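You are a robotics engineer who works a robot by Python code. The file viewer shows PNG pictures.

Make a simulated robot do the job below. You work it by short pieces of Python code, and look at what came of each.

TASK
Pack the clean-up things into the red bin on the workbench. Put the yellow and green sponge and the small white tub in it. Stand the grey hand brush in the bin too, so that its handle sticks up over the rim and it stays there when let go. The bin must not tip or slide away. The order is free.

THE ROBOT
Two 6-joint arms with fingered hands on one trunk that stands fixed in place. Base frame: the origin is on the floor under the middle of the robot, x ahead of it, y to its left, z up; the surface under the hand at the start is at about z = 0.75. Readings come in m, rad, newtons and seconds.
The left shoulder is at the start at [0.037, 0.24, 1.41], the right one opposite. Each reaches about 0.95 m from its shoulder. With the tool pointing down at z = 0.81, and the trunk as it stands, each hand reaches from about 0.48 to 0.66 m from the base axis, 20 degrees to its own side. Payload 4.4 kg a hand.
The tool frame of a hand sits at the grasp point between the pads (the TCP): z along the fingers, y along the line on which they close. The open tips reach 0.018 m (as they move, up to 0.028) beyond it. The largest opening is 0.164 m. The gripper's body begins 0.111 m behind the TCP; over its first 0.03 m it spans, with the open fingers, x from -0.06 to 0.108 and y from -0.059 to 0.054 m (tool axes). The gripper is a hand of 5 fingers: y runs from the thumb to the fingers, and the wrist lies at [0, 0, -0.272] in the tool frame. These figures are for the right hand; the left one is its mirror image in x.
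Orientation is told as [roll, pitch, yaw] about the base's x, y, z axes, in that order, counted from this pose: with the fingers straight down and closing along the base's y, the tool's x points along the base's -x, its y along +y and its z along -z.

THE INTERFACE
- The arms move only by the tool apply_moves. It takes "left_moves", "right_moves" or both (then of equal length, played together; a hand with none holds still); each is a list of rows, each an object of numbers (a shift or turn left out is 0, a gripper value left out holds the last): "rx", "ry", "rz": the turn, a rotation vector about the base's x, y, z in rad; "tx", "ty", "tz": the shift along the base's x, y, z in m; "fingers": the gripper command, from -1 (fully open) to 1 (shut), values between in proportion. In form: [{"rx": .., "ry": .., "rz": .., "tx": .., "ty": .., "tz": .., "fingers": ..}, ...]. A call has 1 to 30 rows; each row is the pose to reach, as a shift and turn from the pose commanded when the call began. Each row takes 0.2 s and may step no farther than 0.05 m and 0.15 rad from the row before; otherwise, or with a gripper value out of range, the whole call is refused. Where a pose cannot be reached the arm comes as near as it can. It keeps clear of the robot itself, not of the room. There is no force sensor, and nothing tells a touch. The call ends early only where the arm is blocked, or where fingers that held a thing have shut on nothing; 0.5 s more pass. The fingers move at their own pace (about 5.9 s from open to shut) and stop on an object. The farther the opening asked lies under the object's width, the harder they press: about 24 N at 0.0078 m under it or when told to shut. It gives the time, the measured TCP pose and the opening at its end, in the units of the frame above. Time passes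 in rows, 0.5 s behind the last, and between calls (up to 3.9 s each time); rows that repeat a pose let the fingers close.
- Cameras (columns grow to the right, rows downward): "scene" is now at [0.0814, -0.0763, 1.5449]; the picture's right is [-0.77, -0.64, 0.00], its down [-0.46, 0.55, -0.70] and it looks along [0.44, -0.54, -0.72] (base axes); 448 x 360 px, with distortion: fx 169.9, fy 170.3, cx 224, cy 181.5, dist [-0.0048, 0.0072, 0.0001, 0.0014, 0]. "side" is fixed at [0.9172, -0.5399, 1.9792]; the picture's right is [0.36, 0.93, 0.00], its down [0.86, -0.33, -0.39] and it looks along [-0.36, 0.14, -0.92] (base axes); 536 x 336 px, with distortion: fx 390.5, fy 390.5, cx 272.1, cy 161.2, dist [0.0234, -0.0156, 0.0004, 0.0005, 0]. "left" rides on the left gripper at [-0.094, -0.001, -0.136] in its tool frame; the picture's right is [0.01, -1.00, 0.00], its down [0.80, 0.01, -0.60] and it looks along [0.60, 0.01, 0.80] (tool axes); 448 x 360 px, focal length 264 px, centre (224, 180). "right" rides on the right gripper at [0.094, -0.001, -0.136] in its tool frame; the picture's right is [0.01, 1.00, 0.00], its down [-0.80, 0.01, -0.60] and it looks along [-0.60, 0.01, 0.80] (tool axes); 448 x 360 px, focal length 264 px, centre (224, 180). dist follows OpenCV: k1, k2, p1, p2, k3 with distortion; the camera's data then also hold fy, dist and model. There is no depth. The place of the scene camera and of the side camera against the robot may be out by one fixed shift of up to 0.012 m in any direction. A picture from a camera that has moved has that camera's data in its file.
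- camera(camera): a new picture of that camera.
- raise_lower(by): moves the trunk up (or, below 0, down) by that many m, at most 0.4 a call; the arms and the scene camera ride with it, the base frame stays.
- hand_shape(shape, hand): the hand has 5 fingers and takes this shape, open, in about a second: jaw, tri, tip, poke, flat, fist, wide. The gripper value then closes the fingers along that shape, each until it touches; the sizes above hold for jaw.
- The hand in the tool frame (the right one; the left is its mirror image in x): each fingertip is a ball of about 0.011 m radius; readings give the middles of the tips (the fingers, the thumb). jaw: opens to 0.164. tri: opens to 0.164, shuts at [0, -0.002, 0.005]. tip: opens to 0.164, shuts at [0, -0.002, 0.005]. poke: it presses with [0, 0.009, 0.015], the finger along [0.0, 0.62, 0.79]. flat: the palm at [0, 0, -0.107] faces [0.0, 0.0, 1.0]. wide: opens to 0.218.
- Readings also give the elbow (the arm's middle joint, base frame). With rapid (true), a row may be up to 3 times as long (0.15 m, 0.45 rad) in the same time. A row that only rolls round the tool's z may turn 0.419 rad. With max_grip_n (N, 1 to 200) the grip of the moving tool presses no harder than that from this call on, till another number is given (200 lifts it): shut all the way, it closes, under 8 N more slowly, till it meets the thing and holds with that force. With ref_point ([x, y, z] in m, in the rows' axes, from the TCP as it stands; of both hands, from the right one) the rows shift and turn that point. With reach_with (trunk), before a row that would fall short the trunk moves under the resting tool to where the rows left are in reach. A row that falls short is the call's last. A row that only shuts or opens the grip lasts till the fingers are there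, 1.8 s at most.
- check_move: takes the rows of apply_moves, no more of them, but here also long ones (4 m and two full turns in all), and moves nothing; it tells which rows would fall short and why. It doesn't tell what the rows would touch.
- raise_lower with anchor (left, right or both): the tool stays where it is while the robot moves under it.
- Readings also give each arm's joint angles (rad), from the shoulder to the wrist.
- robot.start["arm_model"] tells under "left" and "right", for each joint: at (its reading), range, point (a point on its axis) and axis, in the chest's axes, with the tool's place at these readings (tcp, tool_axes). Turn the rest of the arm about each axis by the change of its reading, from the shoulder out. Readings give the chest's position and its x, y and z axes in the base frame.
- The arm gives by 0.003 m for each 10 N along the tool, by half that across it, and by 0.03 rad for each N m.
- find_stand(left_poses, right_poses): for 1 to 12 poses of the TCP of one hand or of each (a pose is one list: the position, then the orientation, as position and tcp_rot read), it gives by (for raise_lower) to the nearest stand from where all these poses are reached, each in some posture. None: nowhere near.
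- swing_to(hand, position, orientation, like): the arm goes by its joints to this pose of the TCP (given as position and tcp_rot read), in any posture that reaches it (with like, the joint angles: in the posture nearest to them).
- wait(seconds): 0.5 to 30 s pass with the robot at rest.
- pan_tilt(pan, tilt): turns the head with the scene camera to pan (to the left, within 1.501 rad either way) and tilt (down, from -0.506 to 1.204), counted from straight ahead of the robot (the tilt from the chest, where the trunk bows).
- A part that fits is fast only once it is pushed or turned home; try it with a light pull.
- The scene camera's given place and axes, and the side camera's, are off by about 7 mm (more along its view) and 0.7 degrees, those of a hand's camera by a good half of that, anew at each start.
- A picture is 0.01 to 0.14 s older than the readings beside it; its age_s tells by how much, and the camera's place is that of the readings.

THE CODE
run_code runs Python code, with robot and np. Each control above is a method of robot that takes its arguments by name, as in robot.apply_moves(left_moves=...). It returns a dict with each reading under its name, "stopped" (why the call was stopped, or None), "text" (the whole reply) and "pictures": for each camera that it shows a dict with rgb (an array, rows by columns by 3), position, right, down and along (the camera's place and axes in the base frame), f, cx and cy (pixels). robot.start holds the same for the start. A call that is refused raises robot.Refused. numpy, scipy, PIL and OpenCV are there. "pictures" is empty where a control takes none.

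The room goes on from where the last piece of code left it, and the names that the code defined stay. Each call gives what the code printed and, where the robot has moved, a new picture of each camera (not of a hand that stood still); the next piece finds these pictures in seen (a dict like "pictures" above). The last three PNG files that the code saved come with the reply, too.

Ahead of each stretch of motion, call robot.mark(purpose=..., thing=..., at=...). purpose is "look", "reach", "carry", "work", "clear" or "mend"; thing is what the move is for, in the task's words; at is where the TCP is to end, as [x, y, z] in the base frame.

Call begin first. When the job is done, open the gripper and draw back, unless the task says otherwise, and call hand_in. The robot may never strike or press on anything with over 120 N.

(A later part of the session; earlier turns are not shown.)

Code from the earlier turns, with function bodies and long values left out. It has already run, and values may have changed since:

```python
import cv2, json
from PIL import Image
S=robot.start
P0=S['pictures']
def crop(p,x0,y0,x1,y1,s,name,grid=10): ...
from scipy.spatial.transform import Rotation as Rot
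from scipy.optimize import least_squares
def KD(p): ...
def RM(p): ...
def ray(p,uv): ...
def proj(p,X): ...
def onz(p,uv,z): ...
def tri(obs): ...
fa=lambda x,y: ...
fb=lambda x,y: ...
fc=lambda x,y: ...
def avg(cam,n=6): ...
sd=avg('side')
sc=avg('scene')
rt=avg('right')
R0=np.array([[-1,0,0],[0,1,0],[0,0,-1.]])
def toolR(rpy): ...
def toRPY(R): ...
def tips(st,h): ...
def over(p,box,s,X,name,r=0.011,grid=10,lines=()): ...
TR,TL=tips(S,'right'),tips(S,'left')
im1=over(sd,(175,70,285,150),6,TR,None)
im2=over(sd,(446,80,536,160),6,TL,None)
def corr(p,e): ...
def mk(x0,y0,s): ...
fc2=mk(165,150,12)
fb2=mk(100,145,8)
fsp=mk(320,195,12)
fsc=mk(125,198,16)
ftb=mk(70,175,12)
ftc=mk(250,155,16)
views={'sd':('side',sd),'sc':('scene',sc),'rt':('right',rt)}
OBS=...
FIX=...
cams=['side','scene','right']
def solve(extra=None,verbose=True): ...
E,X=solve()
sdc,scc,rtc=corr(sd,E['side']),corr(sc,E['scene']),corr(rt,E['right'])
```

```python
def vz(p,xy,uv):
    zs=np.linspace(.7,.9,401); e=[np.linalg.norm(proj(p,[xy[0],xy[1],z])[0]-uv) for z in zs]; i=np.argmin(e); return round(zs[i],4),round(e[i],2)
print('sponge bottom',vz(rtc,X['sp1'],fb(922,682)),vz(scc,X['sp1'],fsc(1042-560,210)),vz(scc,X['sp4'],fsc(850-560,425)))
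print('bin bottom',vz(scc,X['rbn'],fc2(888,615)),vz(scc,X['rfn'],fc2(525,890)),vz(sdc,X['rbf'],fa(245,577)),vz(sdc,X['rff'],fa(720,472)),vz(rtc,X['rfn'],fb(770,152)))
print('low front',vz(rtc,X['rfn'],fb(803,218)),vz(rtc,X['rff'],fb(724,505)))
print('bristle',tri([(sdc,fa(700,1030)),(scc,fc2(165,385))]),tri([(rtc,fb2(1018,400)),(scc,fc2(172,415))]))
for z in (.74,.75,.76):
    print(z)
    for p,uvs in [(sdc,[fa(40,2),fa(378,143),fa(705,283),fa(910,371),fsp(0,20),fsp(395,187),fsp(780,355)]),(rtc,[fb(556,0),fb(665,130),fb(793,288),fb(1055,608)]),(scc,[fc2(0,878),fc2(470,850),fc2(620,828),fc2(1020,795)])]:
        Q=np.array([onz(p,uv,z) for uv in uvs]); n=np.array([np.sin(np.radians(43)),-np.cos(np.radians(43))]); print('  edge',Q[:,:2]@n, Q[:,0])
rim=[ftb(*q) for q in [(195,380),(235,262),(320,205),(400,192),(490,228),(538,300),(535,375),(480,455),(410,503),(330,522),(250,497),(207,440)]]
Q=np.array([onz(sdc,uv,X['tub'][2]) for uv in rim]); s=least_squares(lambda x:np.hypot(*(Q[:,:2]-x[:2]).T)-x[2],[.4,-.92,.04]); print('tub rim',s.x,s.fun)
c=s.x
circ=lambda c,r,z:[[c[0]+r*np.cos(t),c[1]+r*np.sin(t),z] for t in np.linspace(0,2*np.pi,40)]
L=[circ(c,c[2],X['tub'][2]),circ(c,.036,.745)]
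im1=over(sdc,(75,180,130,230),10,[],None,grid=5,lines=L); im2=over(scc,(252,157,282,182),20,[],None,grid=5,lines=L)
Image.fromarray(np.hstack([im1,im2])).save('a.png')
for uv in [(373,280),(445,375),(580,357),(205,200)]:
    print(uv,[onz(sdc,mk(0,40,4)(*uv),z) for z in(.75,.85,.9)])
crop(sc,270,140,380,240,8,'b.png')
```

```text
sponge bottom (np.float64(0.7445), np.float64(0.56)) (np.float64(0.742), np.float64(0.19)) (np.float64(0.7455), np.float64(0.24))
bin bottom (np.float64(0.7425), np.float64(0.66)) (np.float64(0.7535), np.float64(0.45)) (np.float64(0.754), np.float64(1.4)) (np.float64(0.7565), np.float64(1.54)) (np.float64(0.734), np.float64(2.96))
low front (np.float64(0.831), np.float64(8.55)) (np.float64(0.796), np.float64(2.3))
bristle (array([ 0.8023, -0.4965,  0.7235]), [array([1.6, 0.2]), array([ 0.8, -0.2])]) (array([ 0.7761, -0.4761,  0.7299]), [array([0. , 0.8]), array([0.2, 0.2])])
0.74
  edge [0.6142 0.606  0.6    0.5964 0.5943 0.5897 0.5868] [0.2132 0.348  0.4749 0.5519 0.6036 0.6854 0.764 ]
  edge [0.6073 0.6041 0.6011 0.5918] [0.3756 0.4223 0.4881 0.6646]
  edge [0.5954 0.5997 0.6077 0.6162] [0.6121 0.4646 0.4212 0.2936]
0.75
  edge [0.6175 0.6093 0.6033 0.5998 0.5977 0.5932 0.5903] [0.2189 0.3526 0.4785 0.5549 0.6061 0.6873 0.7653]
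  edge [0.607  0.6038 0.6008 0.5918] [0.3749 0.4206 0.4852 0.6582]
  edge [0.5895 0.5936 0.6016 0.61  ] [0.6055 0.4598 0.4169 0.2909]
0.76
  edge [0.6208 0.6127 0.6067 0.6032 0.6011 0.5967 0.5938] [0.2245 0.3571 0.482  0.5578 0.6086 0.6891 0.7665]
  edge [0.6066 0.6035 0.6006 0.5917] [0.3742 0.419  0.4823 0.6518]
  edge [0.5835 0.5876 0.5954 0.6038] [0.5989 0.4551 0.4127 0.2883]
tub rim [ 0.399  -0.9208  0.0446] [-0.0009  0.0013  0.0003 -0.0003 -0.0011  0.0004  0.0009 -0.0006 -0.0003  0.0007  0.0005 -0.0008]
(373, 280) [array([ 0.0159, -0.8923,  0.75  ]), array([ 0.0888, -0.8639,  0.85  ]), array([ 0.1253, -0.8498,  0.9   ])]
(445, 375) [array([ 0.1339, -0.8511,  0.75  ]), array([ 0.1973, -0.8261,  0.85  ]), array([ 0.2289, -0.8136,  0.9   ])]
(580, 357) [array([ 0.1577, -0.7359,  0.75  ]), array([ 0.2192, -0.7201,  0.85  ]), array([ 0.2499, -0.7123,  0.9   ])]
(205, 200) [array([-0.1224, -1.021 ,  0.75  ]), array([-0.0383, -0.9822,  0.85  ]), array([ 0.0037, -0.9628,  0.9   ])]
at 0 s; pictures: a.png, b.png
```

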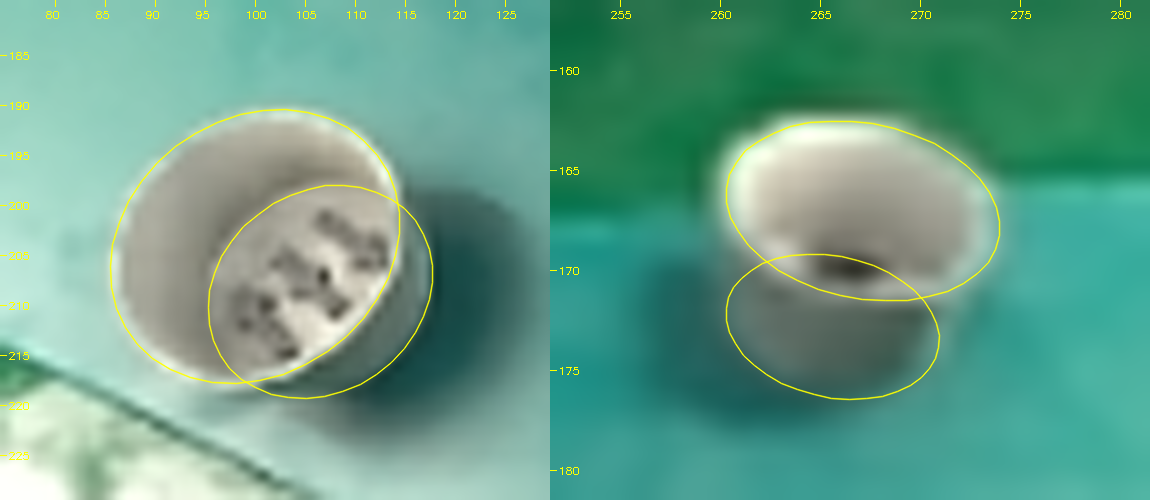

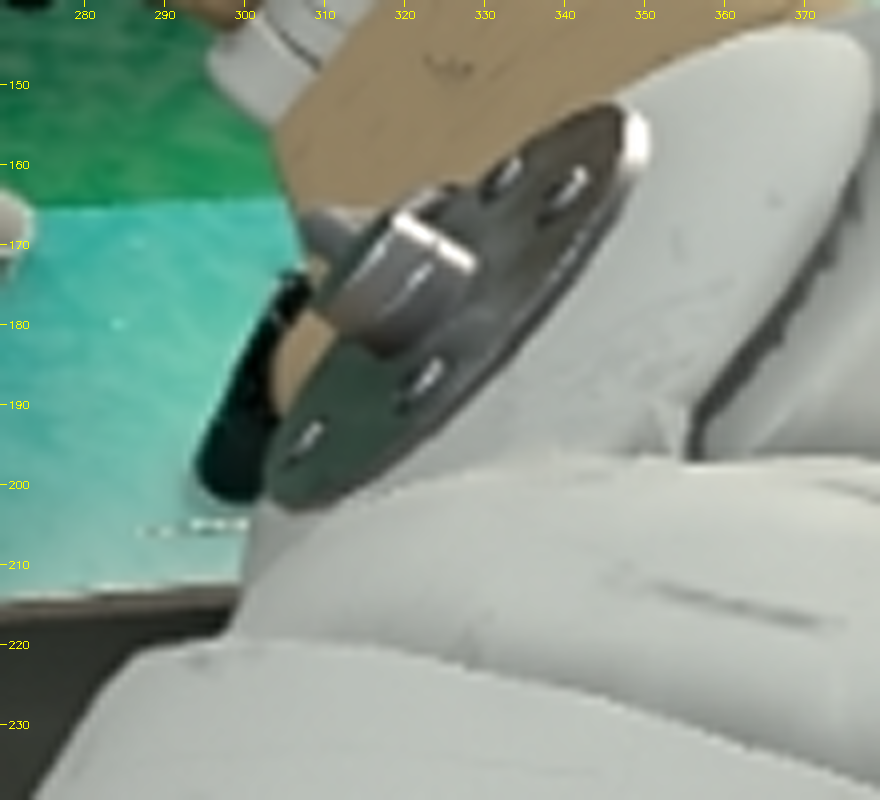

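```python
AM=S['arm_model']['right']
def fk(q,chest,CA=None,full=False):
    CA=np.array(S['chest axes']).T if CA is None else CA
    R=np.eye(3);t=np.zeros(3);P=[]
    for i in range(7):
        p=np.array(AM['point'][i]);a=np.array(AM['axis'][i]);P.append(R@p+t)
        Ri=Rot.from_rotvec(a*(q[i]-AM['at'][i])).as_matrix()
        t=R@(p-Ri@p)+t;R=R@Ri
    pos=CA@(R@np.array(AM['tcp'])+t)+chest; Rt=CA@R@np.array(AM['tool_axes']).T
    return (pos,Rt,[CA@p+chest for p in P]) if full else (pos,Rt)
idx=[0,1,3,4,5,6]; lo=np.array(AM['range'])[idx,0]; hi=np.array(AM['range'])[idx,1]
def ik(pos,R,chest,q0):
    def f(x):
        q=np.zeros(7);q[idx]=x;p,Rt=fk(q,chest); return np.r_[p-pos,.2*Rot.from_matrix(Rt@R.T).as_rotvec()]
    s=least_squares(f,np.clip(np.array(q0)[idx],lo+1e-4,hi-1e-4),bounds=(lo,hi)); q=np.zeros(7);q[idx]=s.x
    return q,np.linalg.norm(s.fun)
rad=np.radians
def az(a): return np.array([np.cos(rad(a)),np.sin(rad(a)),0])
def pose(yaw,lean=0,toward=0):
    "fingers lean by `lean` deg toward azimuth `toward`"
    return Rot.from_rotvec(np.cross([0,0,-1],az(toward))*rad(lean)).as_matrix()@toolR([0,0,rad(yaw)])
def brushpose(phi,leanback,leanside):
    z=az(phi);x=np.array([0,0,1.]);R=np.c_[x,np.cross(z,x),z]
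    v=np.tan(rad(leanback))*az(172)+np.tan(rad(leanside))*az(-98)+x; v/=np.linalg.norm(v)
    a=np.cross(x,v); return Rot.from_rotvec(a/np.linalg.norm(a)*np.arccos(v[2])).as_matrix()@R
C0=np.array(S['chest position'])
for dz in(-.25,-.32):
    C=C0+[0,0,dz];q=S['right_joint angles'];print(dz)
    for n,p,R in [('sponge',[.731,-.201,.775],pose(-75,8,15)),('over bin',[.49,-.47,.93],pose(-8,7,82)),('in bin',[.49,-.47,.785],pose(-8,7,82)),
        ('over tub',[.378,-.883,.86],pose(29,13,-61)),('tub',[.378,-.883,.79],pose(29,13,-61)),('tub lift',[.39,-.8,.94],pose(20,13,-70)),('tub bin',[.485,-.52,.94],pose(-8,13,-98)),('tub in',[.485,-.48,.80],pose(-8,13,-98)),
        ('brush',[.655,-.655,.81],pose(52,17,-38)),('b1',[.56,-.62,1.0],pose(75,45,-80)),('b2',[.47,-.60,1.1],brushpose(-50,1,0)),('b3',[.42,-.6,1.1],brushpose(-15,10,5)),('b4',[.37,-.6,.96],brushpose(-15,22,8))]:
        q,e=ik(np.array(p),R,C,q);P=fk(q,C,full=True)[2];print('  ',n,q.round(2),round(e,4),'elbow',P[3].round(2),'wrist',P[5].round(2))
lf=P0['left']
print('box',tri([(sdc,(396,169)),(scc,(141,229))]),tri([(sdc,(513,214)),(lf,(269,91))]),tri([(sdc,(396,169)),(lf,(269,91))]),tri([(sdc,(460,150)),(lf,(110,79))]))
print(robot.find_stand(right_poses=[[.378,-.883,.79]+list(toRPY(pose(29,13,-61))),[.731,-.201,.775]+list(toRPY(pose(-75,8,15))),[.655,-.655,.81]+list(toRPY(pose(52,17,-38)))])['text'])
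```

```text
-0.25
   sponge [ 1.11  0.21  0.    0.62 -2.86  1.57  3.  ] 0.0006 elbow [ 0.37 -0.24  1.03] wrist [ 0.69 -0.21  1.04]
   over bin [ 1.39  0.81  0.    0.03 -2.67  2.01  1.19] 0.0993 elbow [ 0.35 -0.41  1.2 ] wrist [ 0.63 -0.58  1.17]
   in bin [ 1.16  0.73  0.    0.03 -2.57  1.78  1.16] 0.09 elbow [ 0.35 -0.41  1.11] wrist [ 0.61 -0.58  1.02]
   over tub [ 0.5   1.34  0.    0.58 -2.13  1.45  0.25] 0.0 elbow [ 0.14 -0.57  1.11] wrist [ 0.35 -0.83  1.12]
   tub [ 0.5   1.24  0.    0.46 -2.17  1.32  0.2 ] 0.0 elbow [ 0.16 -0.56  1.08] wrist [ 0.35 -0.83  1.05]
   tub lift [ 0.24  1.53  0.    1.12 -1.87  1.6   0.81] 0.0 elbow [ 0.08 -0.59  1.15] wrist [ 0.37 -0.74  1.2 ]
   tub bin [ 0.47  1.16  0.    1.75 -2.06  2.01  1.94] 0.0349 elbow [ 0.16 -0.55  1.05] wrist [ 0.44 -0.49  1.2 ]
   tub in [ 0.38  0.79  0.    1.71 -2.49  2.01  1.84] 0.0201 elbow [ 0.17 -0.48  0.94] wrist [ 0.47 -0.44  1.06]
   brush [ 0.93  0.82  0.    0.55 -2.63  1.39  0.24] 0.0 elbow [ 0.3  -0.45  1.06] wrist [ 0.59 -0.61  1.07]
   b1 [ 0.64  0.97  0.    1.63 -2.86  2.01  0.08] 0.0299 elbow [ 0.22 -0.51  1.03] wrist [ 0.49 -0.46  1.21]
   b2 [-0.64  2.51  0.    2.31 -2.86  1.59  1.11] 0.002 elbow [ 0.16 -0.47  1.38] wrist [ 0.3  -0.39  1.1 ]
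   b3 [-0.65  2.57  0.    2.45 -2.86  1.72  1.35] 0.1258 elbow [ 0.17 -0.45  1.39] wrist [ 0.26 -0.36  1.09]
   b4 [-0.94  2.57  0.    2.46 -2.86  1.8   1.69] 0.1638 elbow [ 0.2  -0.47  1.34] wrist [ 0.22 -0.38  1.03]
-0.32
   sponge [ 1.18  0.24  0.    0.7  -2.83  1.71  3.  ] 0.0048 elbow [ 0.38 -0.25  0.99] wrist [ 0.7  -0.21  1.04]
   over bin [ 1.51  0.84  0.    0.03 -2.73  2.01  1.2 ] 0.1039 elbow [ 0.35 -0.41  1.17] wrist [ 0.62 -0.58  1.18]
   in bin [ 1.27  0.77  0.    0.03 -2.62  1.91  1.18] 0.0967 elbow [ 0.35 -0.41  1.08] wrist [ 0.62 -0.58  1.02]
   over tub [ 0.6   1.4   0.    0.58 -2.16  1.57  0.24] 0.0 elbow [ 0.15 -0.58  1.07] wrist [ 0.35 -0.83  1.12]
   tub [ 0.5   1.34  0.    0.58 -2.13  1.45  0.25] 0.0 elbow [ 0.14 -0.57  1.04] wrist [ 0.35 -0.83  1.05]
   tub lift [ 0.4   1.57  0.    1.06 -1.91  1.75  0.76] 0.0 elbow [ 0.1  -0.59  1.1 ] wrist [ 0.37 -0.74  1.2 ]
   tub bin [ 0.54  1.3   0.    1.77 -1.9   2.01  1.98] 0.0456 elbow [ 0.16 -0.57  1.03] wrist [ 0.43 -0.49  1.2 ]
   tub in [ 0.4   0.98  0.    1.8  -2.23  2.01  1.96] 0.0344 elbow [ 0.17 -0.52  0.92] wrist [ 0.45 -0.45  1.06]
   brush [ 0.98  0.88  0.    0.64 -2.63  1.53  0.25] 0.0 elbow [ 0.3  -0.46  1.01] wrist [ 0.59 -0.61  1.07]
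   b1 [ 0.72  1.02  0.    1.63 -2.86  2.01  0.02] 0.0365 elbow [ 0.23 -0.52  0.99] wrist [ 0.49 -0.46  1.19]
   b2 [-0.25  2.16  0.    2.34 -2.86  1.59  0.59] 0.0063 elbow [ 0.07 -0.54  1.27] wrist [ 0.3  -0.39  1.1 ]
   b3 [-0.54  2.57  0.    2.46 -2.86  1.78  1.3 ] 0.1285 elbow [ 0.15 -0.45  1.34] wrist [ 0.27 -0.35  1.05]
   b4 [-0.88  2.57  0.    2.49 -2.86  1.94  1.69] 0.1453 elbow [ 0.2  -0.46  1.28] wrist [ 0.22 -0.37  0.97]
box (array([ 0.6155, -0.0845,  0.8724]), [array([-20.5,  -0.5]), array([-15.7,   2.6])]) (array([0.8014, 0.1945, 0.985 ]), [array([ -3.9, -34.5]), array([ 144.3, -391.4])]) (array([0.549 , 0.1417, 0.5069]), [array([0.1, 0.5]), array([-0.2,  0.9])]) (array([0.4984, 0.6151, 0.222 ]), [array([0.1, 0.6]), array([-0.,  1.])])
by: None
at 0 s; pictures: scene, side
```

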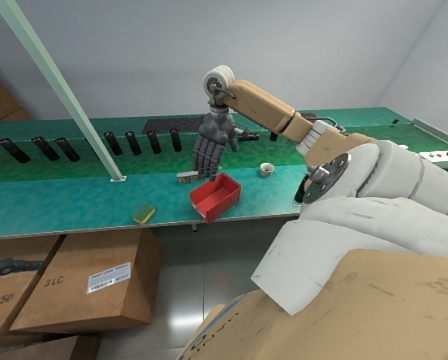

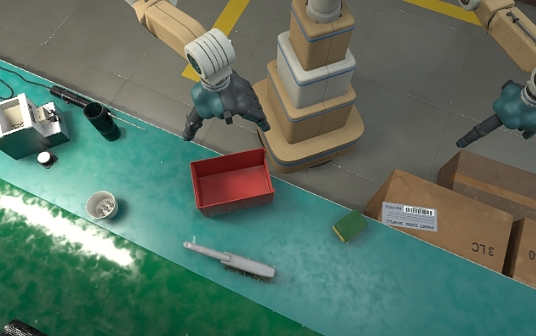

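```python
PT=np.array(AM['point']);AX=np.array(AM['axis']);AT=np.array(AM['at']);CA0=np.array(S['chest axes']).T
def rod(a,t):
    K=np.array([[0,-a[2],a[1]],[a[2],0,-a[0]],[-a[1],a[0],0]]);return np.eye(3)+np.sin(t)*K+(1-np.cos(t))*K@K
TA=np.array(AM['tool_axes']).T
WT=TA.T@(PT[5]-np.array(AM['tcp'])); print(WT)
def wrist(q3):
    R=np.eye(3);t=np.zeros(3);ps=[];as_=[]
    for i,qq in zip((0,1,3),q3):
        ps.append(R@PT[i]+t);as_.append(R@AX[i]);Ri=rod(AX[i],qq-AT[i]);t=R@(PT[i]-Ri@PT[i])+t;R=R@Ri
    w=R@PT[5]+t;return w,R,np.array([np.cross(a,w-p) for a,p in zip(as_,ps)]).T,ps[2]
def sub1(a,u,v):
    u=u-a*(a@u);v=v-a*(a@v);return np.arctan2(a@np.cross(u,v),u@v)
wrap=lambda a:(a+np.pi)%(2*np.pi)-np.pi
def fik(pos,R,dz,sg=1):
    C=C0+[0,0,dz];w=CA0.T@(np.array(pos)+R@WT-C);Rc=CA0.T@R
    q3=np.array([.4,1.,1.3])
    for it in range(40):
        ww,R3,J,el=wrist(q3);e=w-ww
        if np.linalg.norm(e)<1e-5:break
        q3=q3+np.clip(J.T@np.linalg.solve(J@J.T+1e-4*np.eye(3),e),-.4,.4);q3=np.clip(q3,lo[:3],hi[:3])
    M=R3.T@Rc@TA.T; t=M@AX[6]
    q6=sg*np.arccos(np.clip(t@AX[4],-1,1)); R6=rod(AX[5],q6-AT[5])
    d5=sub1(AX[4],R6@AX[6],t);R7=(rod(AX[4],d5)@R6).T@M;d7=sub1(AX[6],AX[5],R7@AX[5])
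    q=np.array([q3[0],q3[1],0,q3[2],wrap(AT[4]+d5),q6,wrap(AT[6]+d7)])
    mar=min(np.min(q[idx]-lo),np.min(hi-q[idx]))
    return q,np.linalg.norm(e),mar,CA0@el+C
def show(n,p,R,dz,sg=1):
    q,e,m,el=fik(p,R,dz,sg);print('  ',n,q[idx].round(2),'err %.3f mar %.2f'%(e,m),'el',el.round(2))
for dz in(-.15,-.2,-.25):
    print(dz)
    for n,p,R in [('sponge',[.731,-.201,.775],pose(-75,10,15)),('sponge2',[.731,-.201,.775],pose(105,10,15)),('over bin',[.49,-.47,.91],pose(-8,7,82)),('in bin',[.49,-.47,.785],pose(-8,7,82)),
        ('tub',[.378,-.883,.79],pose(29,14,-61)),('tub bin',[.485,-.52,.93],pose(-8,13,-98)),('tub in',[.485,-.48,.80],pose(-8,13,-98)),('tub bin0',[.485,-.52,.93],pose(-8,0,-98)),('tubout',[.399,-.921,.785],pose(-61,22,-61)),
        ('brush',[.655,-.655,.81],pose(52,17,-38))]: show(n,p,R,dz)
    for phi in(-30,-8,15,37):
        for lb in (0,22): show(f'stand {phi} {lb}',[.45-.004*lb,-.6,.97],brushpose(phi,lb,8),dz)
```

```text
[-0.     -0.     -0.2719]
-0.15
   sponge [ 1.17  0.17  0.21 -2.85  1.17  2.93] err 0.000 mar 0.01 el [ 0.37 -0.23  1.15]
   sponge2 [ 1.17  0.17  0.19 -2.85  1.17 -0.21] err 0.000 mar 0.01 el [ 0.37 -0.23  1.15]
   over bin [ 0.42  0.92  1.54 -2.08  1.92  1.86] err 0.000 mar 0.09 el [ 0.17 -0.51  1.08]
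   in bin [ 0.33  0.75  1.38 -2.29  1.73  1.7 ] err 0.000 mar 0.27 el [ 0.16 -0.47  1.02]
   tub [ 0.43  1.11  0.43 -2.32  1.05  0.04] err 0.031 mar 0.40 el [ 0.22 -0.53  1.17]
   tub bin [ 0.47  0.84  1.61 -2.5   2.1   1.77] err 0.000 mar -0.10 el [ 0.19 -0.49  1.06]
   tub in [ 0.36  0.59  1.53 -2.77  1.92  1.72] err 0.000 mar 0.09 el [ 0.17 -0.43  0.99]
   tub bin0 [ 0.44  0.98  1.52 -2.16  1.96  1.8 ] err 0.000 mar 0.05 el [ 0.18 -0.52  1.09]
   tubout [ 0.23  1.11  0.51 -2.27  0.9   1.64] err 0.030 mar 0.48 el [ 0.21 -0.53  1.15]
   brush [ 0.96  0.74  0.25 -2.66  1.07  0.14] err 0.010 mar 0.20 el [ 0.32 -0.43  1.16]
   stand -30 0 [-0.5   0.92  2.05  2.3   0.76  0.33] err 0.000 mar 0.46 el [-0.1  -0.52  1.06]
   stand -30 22 [-0.62  0.67  1.89  1.41  0.86  1.09] err 0.000 mar 0.53 el [-0.16 -0.45  1.02]
   stand -8 0 [-0.62  1.14  1.83  1.49  0.52  1.33] err 0.000 mar 0.53 el [-0.1  -0.55  1.13]
   stand -8 22 [-0.63  0.84  1.63  0.89  0.94  1.7 ] err 0.000 mar 0.52 el [-0.15 -0.49  1.06]
   stand 15 0 [-0.49  1.15  1.44  0.41  0.77  2.41] err 0.000 mar 0.59 el [-0.07 -0.56  1.12]
   stand 15 22 [-1.15  2.57  1.46  1.85  1.71  1.64] err 0.272 mar 0.00 el [ 0.15 -0.54  1.39]
   stand 37 0 [-0.11  1.06  0.88 -0.15  1.39  2.81] err 0.000 mar 0.19 el [ 0.02 -0.55  1.08]
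   stand 37 22 [-0.15  0.97  0.72  0.02  1.73  2.43] err 0.000 mar 0.28 el [ 0.01 -0.53  1.05]
-0.2
   sponge [ 1.05  0.18  0.59 -2.87  1.44  2.99] err 0.000 mar -0.01 el [ 0.36 -0.24  1.06]
   sponge2 [ 1.05  0.18  0.59 -2.87  1.44 -0.15] err 0.000 mar -0.01 el [ 0.36 -0.24  1.06]
   over bin [ 0.48  0.98  1.57 -2.    1.99  1.91] err 0.000 mar 0.02 el [ 0.18 -0.52  1.05]
   in bin [ 0.36  0.81  1.46 -2.21  1.81  1.77] err 0.000 mar 0.19 el [ 0.16 -0.49  0.99]
   tub [ 0.54  1.17  0.32 -2.21  1.2   0.14] err 0.000 mar 0.29 el [ 0.18 -0.55  1.11]
   tub bin [ 0.54  0.9   1.63 -2.42  2.18  1.8 ] err 0.000 mar -0.18 el [ 0.21 -0.5   1.04]
   tub in [ 0.4   0.66  1.61 -2.7   2.03  1.76] err 0.000 mar -0.02 el [ 0.18 -0.45  0.96]
   tub bin0 [ 0.51  1.04  1.53 -2.08  2.03  1.84] err 0.000 mar -0.03 el [ 0.19 -0.53  1.07]
   tubout [ 0.63  1.13  0.17 -2.21  1.06  1.82] err 0.021 mar 0.13 el [ 0.15 -0.55  1.09]
   brush [ 0.96  0.78  0.37 -2.65  1.24  0.19] err 0.000 mar 0.21 el [ 0.31 -0.44  1.11]
   stand -30 0 [-0.55  1.15  2.16  2.43  0.91  0.4 ] err 0.000 mar 0.35 el [-0.09 -0.56  1.08]
   stand -30 22 [-0.67  0.82  2.04  1.62  0.93  0.96] err 0.000 mar 0.47 el [-0.16 -0.49  1.01]
   stand -8 0 [-1.15  2.34  1.93  2.29  1.34  1.65] err 0.095 mar 0.00 el [ 0.16 -0.53  1.34]
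   stand -8 22 [-1.15  2.49  1.99  2.51  1.78  1.7 ] err 0.255 mar 0.00 el [ 0.22 -0.48  1.36]
   stand 15 0 [-0.61  1.34  1.56  0.7   0.78  2.28] err 0.000 mar 0.54 el [-0.07 -0.58  1.14]
   stand 15 22 [-1.15  2.2   1.9   2.15  1.58  1.98] err 0.359 mar 0.00 el [ 0.22 -0.48  1.36]
   stand 37 0 [-0.21  1.18  1.04 -0.01  1.29  2.82] err 0.000 mar 0.18 el [-0.   -0.57  1.07]
   stand 37 22 [-0.29  1.08  0.96  0.17  1.6   2.43] err 0.000 mar 0.41 el [-0.03 -0.55  1.04]
-0.25
   sponge [ 1.06  0.2   0.72 -2.86  1.58  3.02] err 0.000 mar -0.01 el [ 0.36 -0.25  1.01]
   sponge2 [ 1.06  0.2   0.72 -2.86  1.58 -0.13] err 0.000 mar -0.00 el [ 0.36 -0.25  1.01]
   over bin [ 0.56  1.04  1.57 -1.92  2.06  1.96] err 0.000 mar -0.05 el [ 0.2  -0.53  1.03]
   in bin [ 0.4   0.88  1.52 -2.12  1.89  1.83] err 0.000 mar 0.12 el [ 0.17 -0.5   0.96]
   tub [ 0.45  1.25  0.53 -2.14  1.32  0.24] err 0.000 mar 0.50 el [ 0.15 -0.57  1.07]
   tub bin [ 0.62  0.95  1.63 -2.36  2.26  1.82] err 0.000 mar -0.26 el [ 0.22 -0.51  1.02]
   tub in [ 0.45  0.72  1.66 -2.61  2.12  1.79] err 0.000 mar -0.12 el [ 0.2  -0.46  0.93]
   tub bin0 [ 0.59  1.08  1.53 -2.03  2.11  1.86] err 0.000 mar -0.10 el [ 0.2  -0.54  1.05]
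   tubout [ 0.6   1.21  0.3  -2.25  1.11  1.7 ] err 0.000 mar 0.27 el [ 0.18 -0.55  1.08]
   brush [ 0.93  0.82  0.55 -2.63  1.39  0.24] err 0.000 mar 0.23 el [ 0.3  -0.45  1.06]
   stand -30 0 [-1.08  2.31  2.22  2.71  1.53  1.38] err 0.000 mar 0.07 el [ 0.15 -0.53  1.3 ]
   stand -30 22 [-1.15  2.57  2.2   2.88  1.97  1.7 ] err 0.132 mar -0.02 el [ 0.22 -0.48  1.31]
   stand -8 0 [-0.8   1.61  2.02  2.05  1.23  1.49] err 0.015 mar 0.35 el [ 0.06 -0.57  1.26]
   stand -8 22 [-0.84  1.22  1.91  1.36  1.08  1.47] err 0.000 mar 0.31 el [-0.13 -0.56  1.08]
   stand 15 0 [-0.81  1.62  1.64  1.09  0.93  2.11] err 0.000 mar 0.34 el [-0.04 -0.59  1.18]
   stand 15 22 [-0.73  1.25  1.55  0.82  1.22  1.99] err 0.000 mar 0.42 el [-0.11 -0.57  1.08]
   stand 37 0 [-0.31  1.32  1.16  0.16  1.23  2.81] err 0.000 mar 0.20 el [-0.01 -0.58  1.06]
   stand 37 22 [-1.15  2.57  1.2   1.38  1.74  1.85] err 0.178 mar 0.00 el [ 0.11 -0.56  1.28]
at 0 s; pictures: none, as the robot has not moved
```

```python
from scipy.interpolate import PchipInterpolator, CubicSpline
ST=dict(S)
def upd(r):
    global ST
    ST.update({k:v for k,v in r.items() if k!='pictures'})
    print('stopped',r.get('stopped'),'t',ST['time_s'],'pos',ST['right_position'],'rot',ST['right_tcp_rot'],'w',ST['right_width'],'\n q',ST['right_joint angles'],'chest',ST['chest position'],'\n tips',ST['right_fingertips'])
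    return r
def cur(): return np.array(ST['right_position']),toolR(ST['right_tcp_rot'])
def curdz(): return ST['chest position'][2]-C0[2]
fo=lambda w:float(np.clip(1-2*w/.164,-1,1))
def path(wps,start=None,v=.035,w=.11,nmin=3):
    p0,R0_=start or cur()
    Y=np.array([np.r_[p0,0,0,0]]+[np.r_[p,Rot.from_matrix(R@R0_.T).as_rotvec()] for p,R in wps])
    cost=lambda Y:np.maximum(np.linalg.norm(np.diff(Y[:,:3],axis=0),axis=1)/v,np.linalg.norm(np.diff(Y[:,3:],axis=0),axis=1)/w)
    t=np.r_[0,np.cumsum(cost(Y)+1e-6)]; D=PchipInterpolator(t,Y)(np.linspace(0,t[-1],400)); s=np.r_[0,np.cumsum(cost(D)+1e-9)]
    n=max(nmin,int(np.ceil(s[-1]))+2); vel=np.minimum(1,np.minimum(np.arange(n)+.7,n-np.arange(n)-.4)/2.6); ss=np.cumsum(vel)/vel.sum()*s[-1]
    Z=np.array([np.interp(ss,s,D[:,i]) for i in range(6)]).T
    return [(z[:3],Rot.from_rotvec(z[3:]).as_matrix()@R0_) for z in Z]
def rows(ps,f=None,start=None):
    p0,R0_=start or cur(); out=[]
    for i,(p,R) in enumerate(ps):
        d=dict(zip(('tx','ty','tz','rx','ry','rz'),map(float,np.r_[p-p0,Rot.from_matrix(R@R0_.T).as_rotvec()])))
        ff=f[i] if isinstance(f,(list,np.ndarray)) else f
        if ff is not None: d['fingers']=float(ff)
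        out.append(d)
    return out
SP=np.mean([X['sp%d'%i] for i in(1,2,3,4)],0);print(SP)
for dz in(-.17,-.19):
    for yaw,l,t in[(-73,9,35),(-72,10,40),(-72,9,45),(-74,10,35)]:
        for z in(.785,.85): show(f'{dz} {yaw} {l} {t} {z}',[SP[0],SP[1],z],pose(yaw,l,t),dz)
Rs=pose(-72,9,38)
ps=path([(np.array([SP[0]-.008,SP[1]-.006,1.045]),Rs)])
print(len(ps),robot.check_move(right_moves=rows(ps,fo(.10)))['text'])
print('post',onz(scc,(118,179),.747))
```

```text
[ 0.7313 -0.2012  0.7712]
   -0.17 -73 9 35 0.785 [ 1.22  0.2   0.18 -2.78  1.24  2.87] err 0.001 mar 0.08 el [ 0.38 -0.23  1.15]
   -0.17 -73 9 35 0.85 [ 1.11  0.22  0.59 -2.8   1.54  2.95] err 0.000 mar 0.05 el [ 0.37 -0.25  1.11]
   -0.17 -72 10 40 0.785 [ 1.18  0.21  0.24 -2.76  1.27  2.85] err 0.000 mar 0.10 el [ 0.38 -0.24  1.14]
   -0.17 -72 10 40 0.85 [ 1.1   0.23  0.61 -2.77  1.54  2.93] err 0.000 mar 0.08 el [ 0.37 -0.25  1.11]
   -0.17 -72 9 45 0.785 [ 1.18  0.21  0.27 -2.74  1.2   2.81] err 0.009 mar 0.12 el [ 0.39 -0.23  1.17]
   -0.17 -72 9 45 0.85 [ 1.15  0.23  0.52 -2.77  1.52  2.91] err 0.000 mar 0.09 el [ 0.37 -0.25  1.12]
   -0.17 -74 10 35 0.785 [ 1.13  0.2   0.35 -2.79  1.32  2.91] err 0.000 mar 0.07 el [ 0.37 -0.24  1.12]
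   -0.17 -74 10 35 0.85 [ 1.09  0.23  0.64 -2.79  1.55  2.97] err 0.000 mar 0.03 el [ 0.37 -0.25  1.1 ]
   -0.19 -73 9 35 0.785 [ 1.14  0.21  0.41 -2.8   1.39  2.91] err 0.000 mar 0.06 el [ 0.37 -0.24  1.1 ]
   -0.19 -73 9 35 0.85 [ 1.12  0.23  0.64 -2.79  1.59  2.96] err 0.000 mar 0.04 el [ 0.37 -0.25  1.1 ]
   -0.19 -72 10 40 0.785 [ 1.12  0.22  0.43 -2.78  1.39  2.89] err 0.000 mar 0.09 el [ 0.37 -0.25  1.09]
   -0.19 -72 10 40 0.85 [ 1.11  0.24  0.65 -2.77  1.59  2.94] err 0.000 mar 0.06 el [ 0.37 -0.26  1.09]
   -0.19 -72 9 45 0.785 [ 1.23  0.22  0.21 -2.76  1.31  2.85] err 0.000 mar 0.11 el [ 0.38 -0.24  1.13]
   -0.19 -72 9 45 0.85 [ 1.15  0.24  0.57 -2.76  1.58  2.93] err 0.000 mar 0.08 el [ 0.37 -0.25  1.11]
   -0.19 -74 10 35 0.785 [ 1.1   0.21  0.48 -2.79  1.41  2.93] err 0.000 mar 0.07 el [ 0.37 -0.25  1.09]
   -0.19 -74 10 35 0.85 [ 1.1   0.24  0.68 -2.78  1.6   2.98] err 0.000 mar 0.02 el [ 0.37 -0.26  1.09]
14 right hand would fall short: row 3, 4, 5, 6, 7, 8, 9, 10, 11 (row 3: joint 5 at its end (1 is at the shoulder); short by 0.036 m and 0.105 rad; another posture of the arm reaches the last pose; with reach_with the robot looks for a place from which the rows are in reach)
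right fingertips at the last pose, as now bent (base frame): [[0.796, -0.136, 1.055], [0.806, -0.164, 1.053], [0.814, -0.19, 1.052], [0.823, -0.218, 1.051], [0.631, -0.234, 1.028]]
post [ 1.0987 -0.2419  0.747 ]
at 0 s; pictures: scene, side
```

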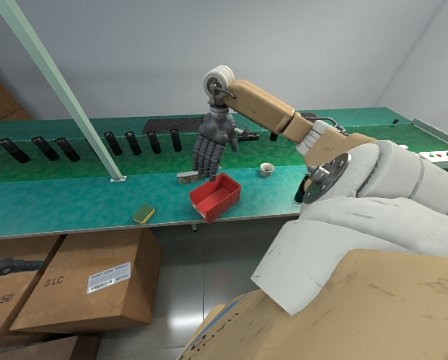

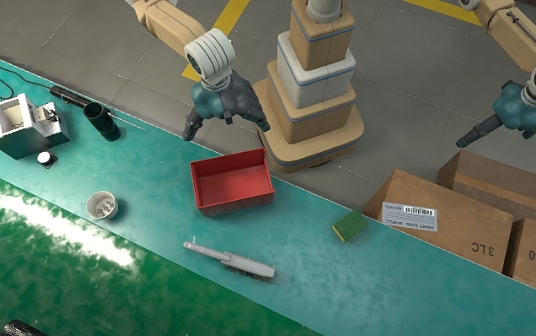

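```python
for dz in(-.22,-.25,-.28):
    for yaw,l,t in[(-72,6,45),(-72,7,45),(-72,7,40),(-72,8,40)]:
        for z in(.778,.835): show(f'{dz} {yaw} {l} {t} {z}',[SP[0],SP[1],z],pose(yaw,l,t),dz)
for dz in(-.25,-.3,-.35):
    for l in(19,20,21,22): show(f'tub {dz} {l}',[.399-.004,-.921+.004,.795],pose(-61,l,-61),dz)
Rs=pose(-72,7,42)
ps=path([(np.array([.60,-.40,1.085]),pose(-33,6,10)),(np.array([SP[0]-.005,SP[1]-.004,1.08]),Rs)])
for p,R in ps: show('',p,R,0)
print(len(ps),robot.check_move(right_moves=rows(ps,fo(.10)))['text'])
```

```text
-0.22 -72 6 45 0.778 [ 1.35  0.22  0.05 -2.8   1.4   2.88] err 0.004 mar 0.01 el [ 0.39 -0.23  1.11]
   -0.22 -72 6 45 0.835 [ 1.24  0.24  0.45 -2.79  1.58  2.92] err 0.000 mar 0.07 el [ 0.38 -0.24  1.11]
   -0.22 -72 7 45 0.778 [ 1.28  0.22  0.18 -2.78  1.35  2.86] err 0.001 mar 0.08 el [ 0.39 -0.23  1.12]
   -0.22 -72 7 45 0.835 [ 1.2   0.24  0.51 -2.78  1.6   2.93] err 0.000 mar 0.08 el [ 0.38 -0.25  1.1 ]
   -0.22 -72 7 40 0.778 [ 1.23  0.21  0.29 -2.8   1.4   2.88] err 0.000 mar 0.07 el [ 0.38 -0.24  1.1 ]
   -0.22 -72 7 40 0.835 [ 1.19  0.24  0.54 -2.79  1.61  2.93] err 0.000 mar 0.07 el [ 0.38 -0.25  1.09]
   -0.22 -72 8 40 0.778 [ 1.17  0.22  0.41 -2.79  1.44  2.9 ] err 0.000 mar 0.07 el [ 0.38 -0.24  1.08]
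   -0.22 -72 8 40 0.835 [ 1.16  0.24  0.59 -2.78  1.62  2.94] err 0.000 mar 0.06 el [ 0.38 -0.25  1.08]
   -0.25 -72 6 45 0.778 [ 1.25  0.23  0.33 -2.8   1.48  2.9 ] err 0.000 mar 0.07 el [ 0.39 -0.24  1.08]
   -0.25 -72 6 45 0.835 [ 1.25  0.25  0.51 -2.79  1.66  2.93] err 0.000 mar 0.07 el [ 0.39 -0.24  1.08]
   -0.25 -72 7 45 0.778 [ 1.21  0.23  0.42 -2.79  1.52  2.91] err 0.000 mar 0.07 el [ 0.38 -0.24  1.07]
   -0.25 -72 7 45 0.835 [ 1.22  0.25  0.57 -2.77  1.67  2.94] err 0.000 mar 0.06 el [ 0.38 -0.25  1.07]
   -0.25 -72 7 40 0.778 [ 1.19  0.23  0.46 -2.8   1.53  2.92] err 0.000 mar 0.06 el [ 0.38 -0.24  1.06]
   -0.25 -72 7 40 0.835 [ 1.21  0.25  0.59 -2.79  1.67  2.95] err 0.000 mar 0.05 el [ 0.38 -0.25  1.07]
   -0.25 -72 8 40 0.778 [ 1.16  0.23  0.53 -2.79  1.54  2.92] err 0.000 mar 0.07 el [ 0.38 -0.25  1.05]
   -0.25 -72 8 40 0.835 [ 1.18  0.25  0.64 -2.77  1.68  2.95] err 0.000 mar 0.05 el [ 0.38 -0.25  1.06]
   -0.28 -72 6 45 0.778 [ 1.24  0.24  0.45 -2.79  1.59  2.92] err 0.000 mar 0.07 el [ 0.38 -0.24  1.05]
   -0.28 -72 6 45 0.835 [ 1.27  0.26  0.55 -2.78  1.72  2.95] err 0.000 mar 0.06 el [ 0.39 -0.25  1.06]
   -0.28 -72 7 45 0.778 [ 1.21  0.24  0.52 -2.78  1.6   2.93] err 0.000 mar 0.07 el [ 0.38 -0.25  1.04]
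   -0.28 -72 7 45 0.835 [ 1.25  0.27  0.6  -2.77  1.73  2.95] err 0.000 mar 0.05 el [ 0.39 -0.25  1.05]
   -0.28 -72 7 40 0.778 [ 1.19  0.24  0.55 -2.79  1.61  2.93] err 0.000 mar 0.07 el [ 0.38 -0.25  1.03]
   -0.28 -72 7 40 0.835 [ 1.24  0.26  0.62 -2.77  1.73  2.96] err 0.000 mar 0.04 el [ 0.38 -0.25  1.05]
   -0.28 -72 8 40 0.778 [ 1.17  0.24  0.6  -2.78  1.62  2.94] err 0.000 mar 0.06 el [ 0.38 -0.25  1.02]
   -0.28 -72 8 40 0.835 [ 1.21  0.27  0.67 -2.76  1.74  2.96] err 0.000 mar 0.04 el [ 0.38 -0.25  1.04]
   tub -0.25 19 [ 0.65  1.22  0.26 -2.34  1.11  1.59] err 0.005 mar 0.23 el [ 0.21 -0.55  1.11]
   tub -0.25 20 [ 0.66  1.22  0.24 -2.28  1.14  1.66] err 0.000 mar 0.20 el [ 0.19 -0.55  1.1 ]
   tub -0.25 21 [ 0.54  1.23  0.4  -2.22  1.17  1.74] err 0.000 mar 0.36 el [ 0.17 -0.56  1.08]
   tub -0.25 22 [ 0.47  1.24  0.48 -2.19  1.16  1.8 ] err 0.000 mar 0.45 el [ 0.15 -0.56  1.07]
   tub -0.3 19 [ 0.67  1.28  0.33 -2.28  1.27  1.69] err 0.000 mar 0.30 el [ 0.18 -0.56  1.06]
   tub -0.3 20 [ 0.57  1.29  0.44 -2.22  1.27  1.76] err 0.000 mar 0.41 el [ 0.16 -0.57  1.05]
   tub -0.3 21 [ 0.51  1.3   0.52 -2.18  1.27  1.8 ] err 0.000 mar 0.49 el [ 0.15 -0.57  1.05]
   tub -0.3 22 [ 0.45  1.31  0.58 -2.15  1.25  1.84] err 0.000 mar 0.55 el [ 0.14 -0.57  1.04]
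   tub -0.35 19 [ 0.69  1.33  0.4  -2.28  1.36  1.72] err 0.000 mar 0.37 el [ 0.17 -0.57  1.03]
   tub -0.35 20 [ 0.61  1.35  0.49 -2.22  1.36  1.77] err 0.000 mar 0.46 el [ 0.16 -0.57  1.02]
   tub -0.35 21 [ 0.54  1.36  0.56 -2.18  1.35  1.81] err 0.000 mar 0.53 el [ 0.15 -0.57  1.02]
   tub -0.35 22 [ 0.48  1.37  0.62 -2.14  1.34  1.85] err 0.000 mar 0.59 el [ 0.14 -0.58  1.02]
    [ 0.35  1.08  1.76 -1.97  1.98  1.89] err 0.000 mar 0.03 el [ 0.14 -0.55  1.26]
    [ 0.4   1.02  1.72 -2.05  2.    1.92] err 0.000 mar 0.01 el [ 0.16 -0.53  1.25]
    [ 0.47  0.92  1.65 -2.15  2.01  1.98] err 0.000 mar -0.01 el [ 0.19 -0.51  1.23]
    [ 0.53  0.83  1.58 -2.26  2.02  2.04] err 0.000 mar -0.01 el [ 0.21 -0.49  1.22]
    [ 0.6   0.75  1.51 -2.35  2.01  2.11] err 0.000 mar -0.00 el [ 0.24 -0.46  1.22]
    [ 0.66  0.68  1.44 -2.44  2.    2.18] err 0.000 mar 0.01 el [ 0.26 -0.44  1.21]
    [ 0.72  0.61  1.36 -2.52  1.98  2.27] err 0.000 mar 0.03 el [ 0.28 -0.41  1.22]
    [ 0.78  0.55  1.28 -2.58  1.96  2.36] err 0.000 mar 0.05 el [ 0.3  -0.39  1.22]
    [ 0.84  0.49  1.19 -2.64  1.93  2.46] err 0.000 mar 0.08 el [ 0.32 -0.36  1.23]
    [ 0.91  0.43  1.1  -2.69  1.89  2.56] err 0.000 mar 0.11 el [ 0.33 -0.34  1.24]
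    [ 0.97  0.38  1.   -2.73  1.85  2.66] err 0.000 mar 0.13 el [ 0.35 -0.32  1.25]
    [ 1.03  0.33  0.89 -2.76  1.81  2.76] err 0.000 mar 0.11 el [ 0.36 -0.3   1.27]
    [ 1.11  0.29  0.77 -2.77  1.75  2.87] err 0.000 mar 0.09 el [ 0.37 -0.27  1.29]
    [ 1.16  0.26  0.68 -2.78  1.71  2.93] err 0.000 mar 0.07 el [ 0.38 -0.26  1.3 ]
    [ 1.18  0.25  0.64 -2.78  1.69  2.95] err 0.000 mar 0.05 el [ 0.38 -0.25  1.31]
15 every row is in reach
right fingertips at the last pose, as now bent (base frame): [[0.8, -0.134, 1.086], [0.809, -0.162, 1.085], [0.817, -0.188, 1.084], [0.826, -0.216, 1.082], [0.634, -0.233, 1.067]]
at 0 s; pictures: scene, side
```

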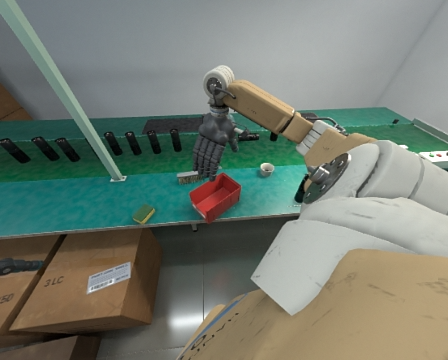

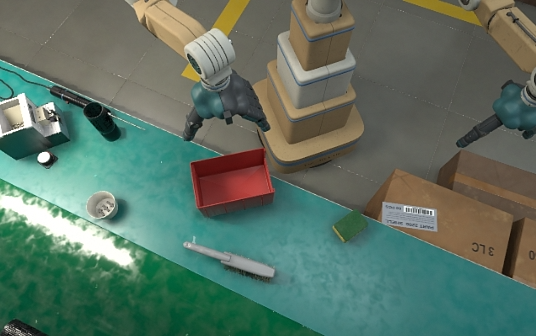

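```python
ps=path([(np.array([.605,-.41,1.082]),pose(-33,5,5)),(np.array([SP[0]-.005,SP[1]-.004,1.08]),Rs)])
rw=rows(ps,list(np.linspace(-.9,fo(.10),len(ps)-3))+[fo(.10)]*3)
t=robot.check_move(right_moves=rw)['text'];print(t[:80])
assert t.startswith('every row')
robot.mark(purpose='reach',thing='yellow and green sponge',at=[.731,-.201,.778])
r=upd(robot.apply_moves(right_moves=rw)); print(list(r['pictures']))
rt1=avg('right',3); sd1=avg('side',3); sc1=avg('scene',3); ST1=dict(ST)
r=upd(robot.raise_lower(by=-.24))
rt2=avg('right',3); sd2=avg('side',3); sc2=avg('scene',3); ST2=dict(ST)
spl=[X[k] for k in('sp1','sp2','sp3','sp4','sp1')]
Image.fromarray(np.hstack([over(corr(p,E['right']),(0,0,448,360),1.5,[],None,grid=50,lines=[spl]) for p in(rt1,rt2)])).save('a.png')
```

```text
every row is in reach
right fingertips at the last pose, as now bent (base frame
stopped None t 3.5 pos [0.7281, -0.2034, 1.0793] rot [0.108, 0.046, -1.259] w 0.0983 
 q [1.131, 0.25, 0.0, 0.756, -2.786, 1.754, 2.979] chest [0.0115, 0.0007, 1.4015] 
 tips [[0.0429, 0.0606, 0.0058], [0.0139, 0.061, 0.0063], [-0.0139, 0.061, 0.006], [-0.043, 0.0608, 0.0061], [-0.0007, -0.063, 0.0037]]
[]
stopped None t 7.1 pos [0.7264, -0.2041, 0.8406] rot [0.11, 0.047, -1.256] w 0.1001 
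 q [1.122, 0.265, 0.0, 0.873, -2.775, 1.81, 3.002] chest [0.0232, 0.0005, 1.1614] 
 tips [[0.0429, 0.062, 0.0058], [0.0142, 0.0621, 0.0059], [-0.014, 0.0619, 0.0062], [-0.0428, 0.062, 0.0065], [-0.0002, -0.0639, 0.0038]]
at 7 s; pictures: scene, right, left, side, a.png
```

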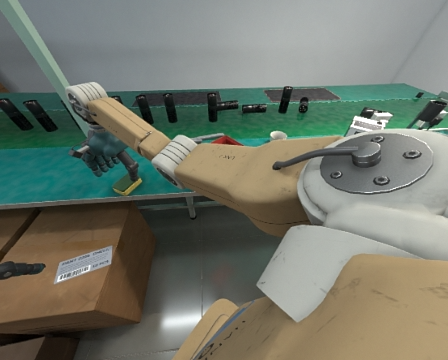

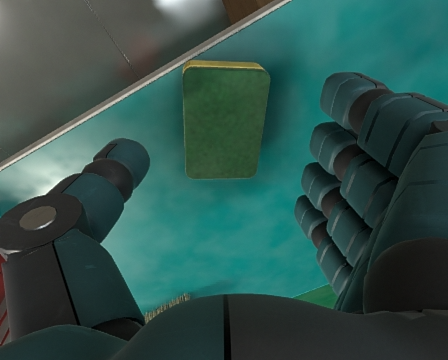

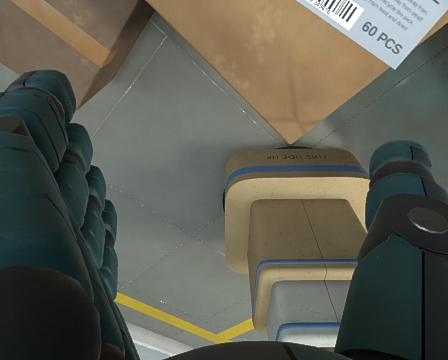

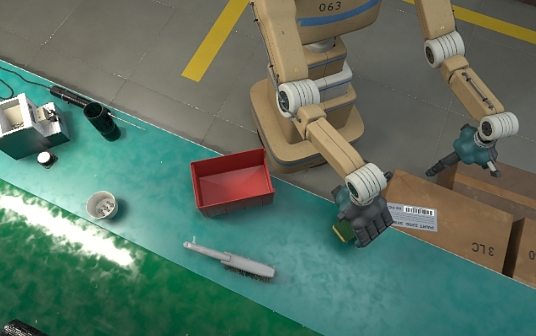

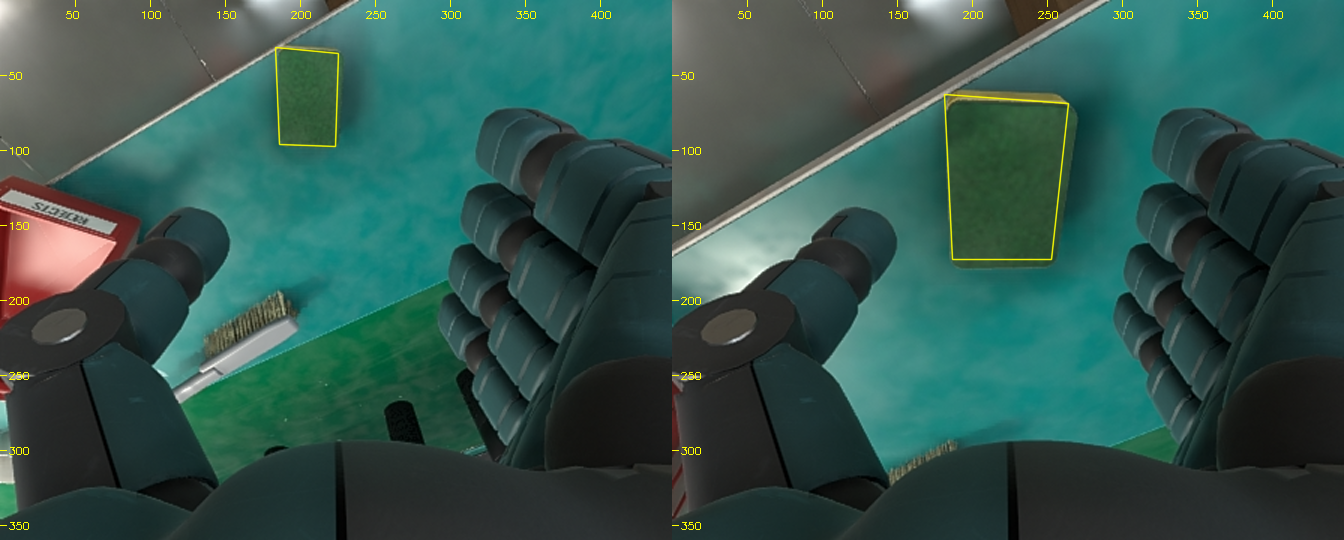

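```python
print(ST['chest axes'])
im1=crop(rt1,170,20,240,110,9,None); im2=crop(rt2,170,50,285,185,6,None)
Image.fromarray(np.hstack([im1,im2])).save('a.png')
crop(rt1,0,110,210,270,5,'b.png')
im1=over(sdc|{'rgb':sd1['rgb']},(320,150,440,270),5,tips(ST1,'right'),None);im2=over(corr(sc2,E['scene']),(60,80,160,200),5,tips(ST2,'right'),None)
Image.fromarray(np.hstack([im1,im2])).save('c.png')
```

```text
[[0.9984, 0.0, -0.0571], [0.0, 1.0, -0.0001], [0.0571, 0.0001, 0.9984]]
at 7 s; pictures: a.png, b.png, c.png
```

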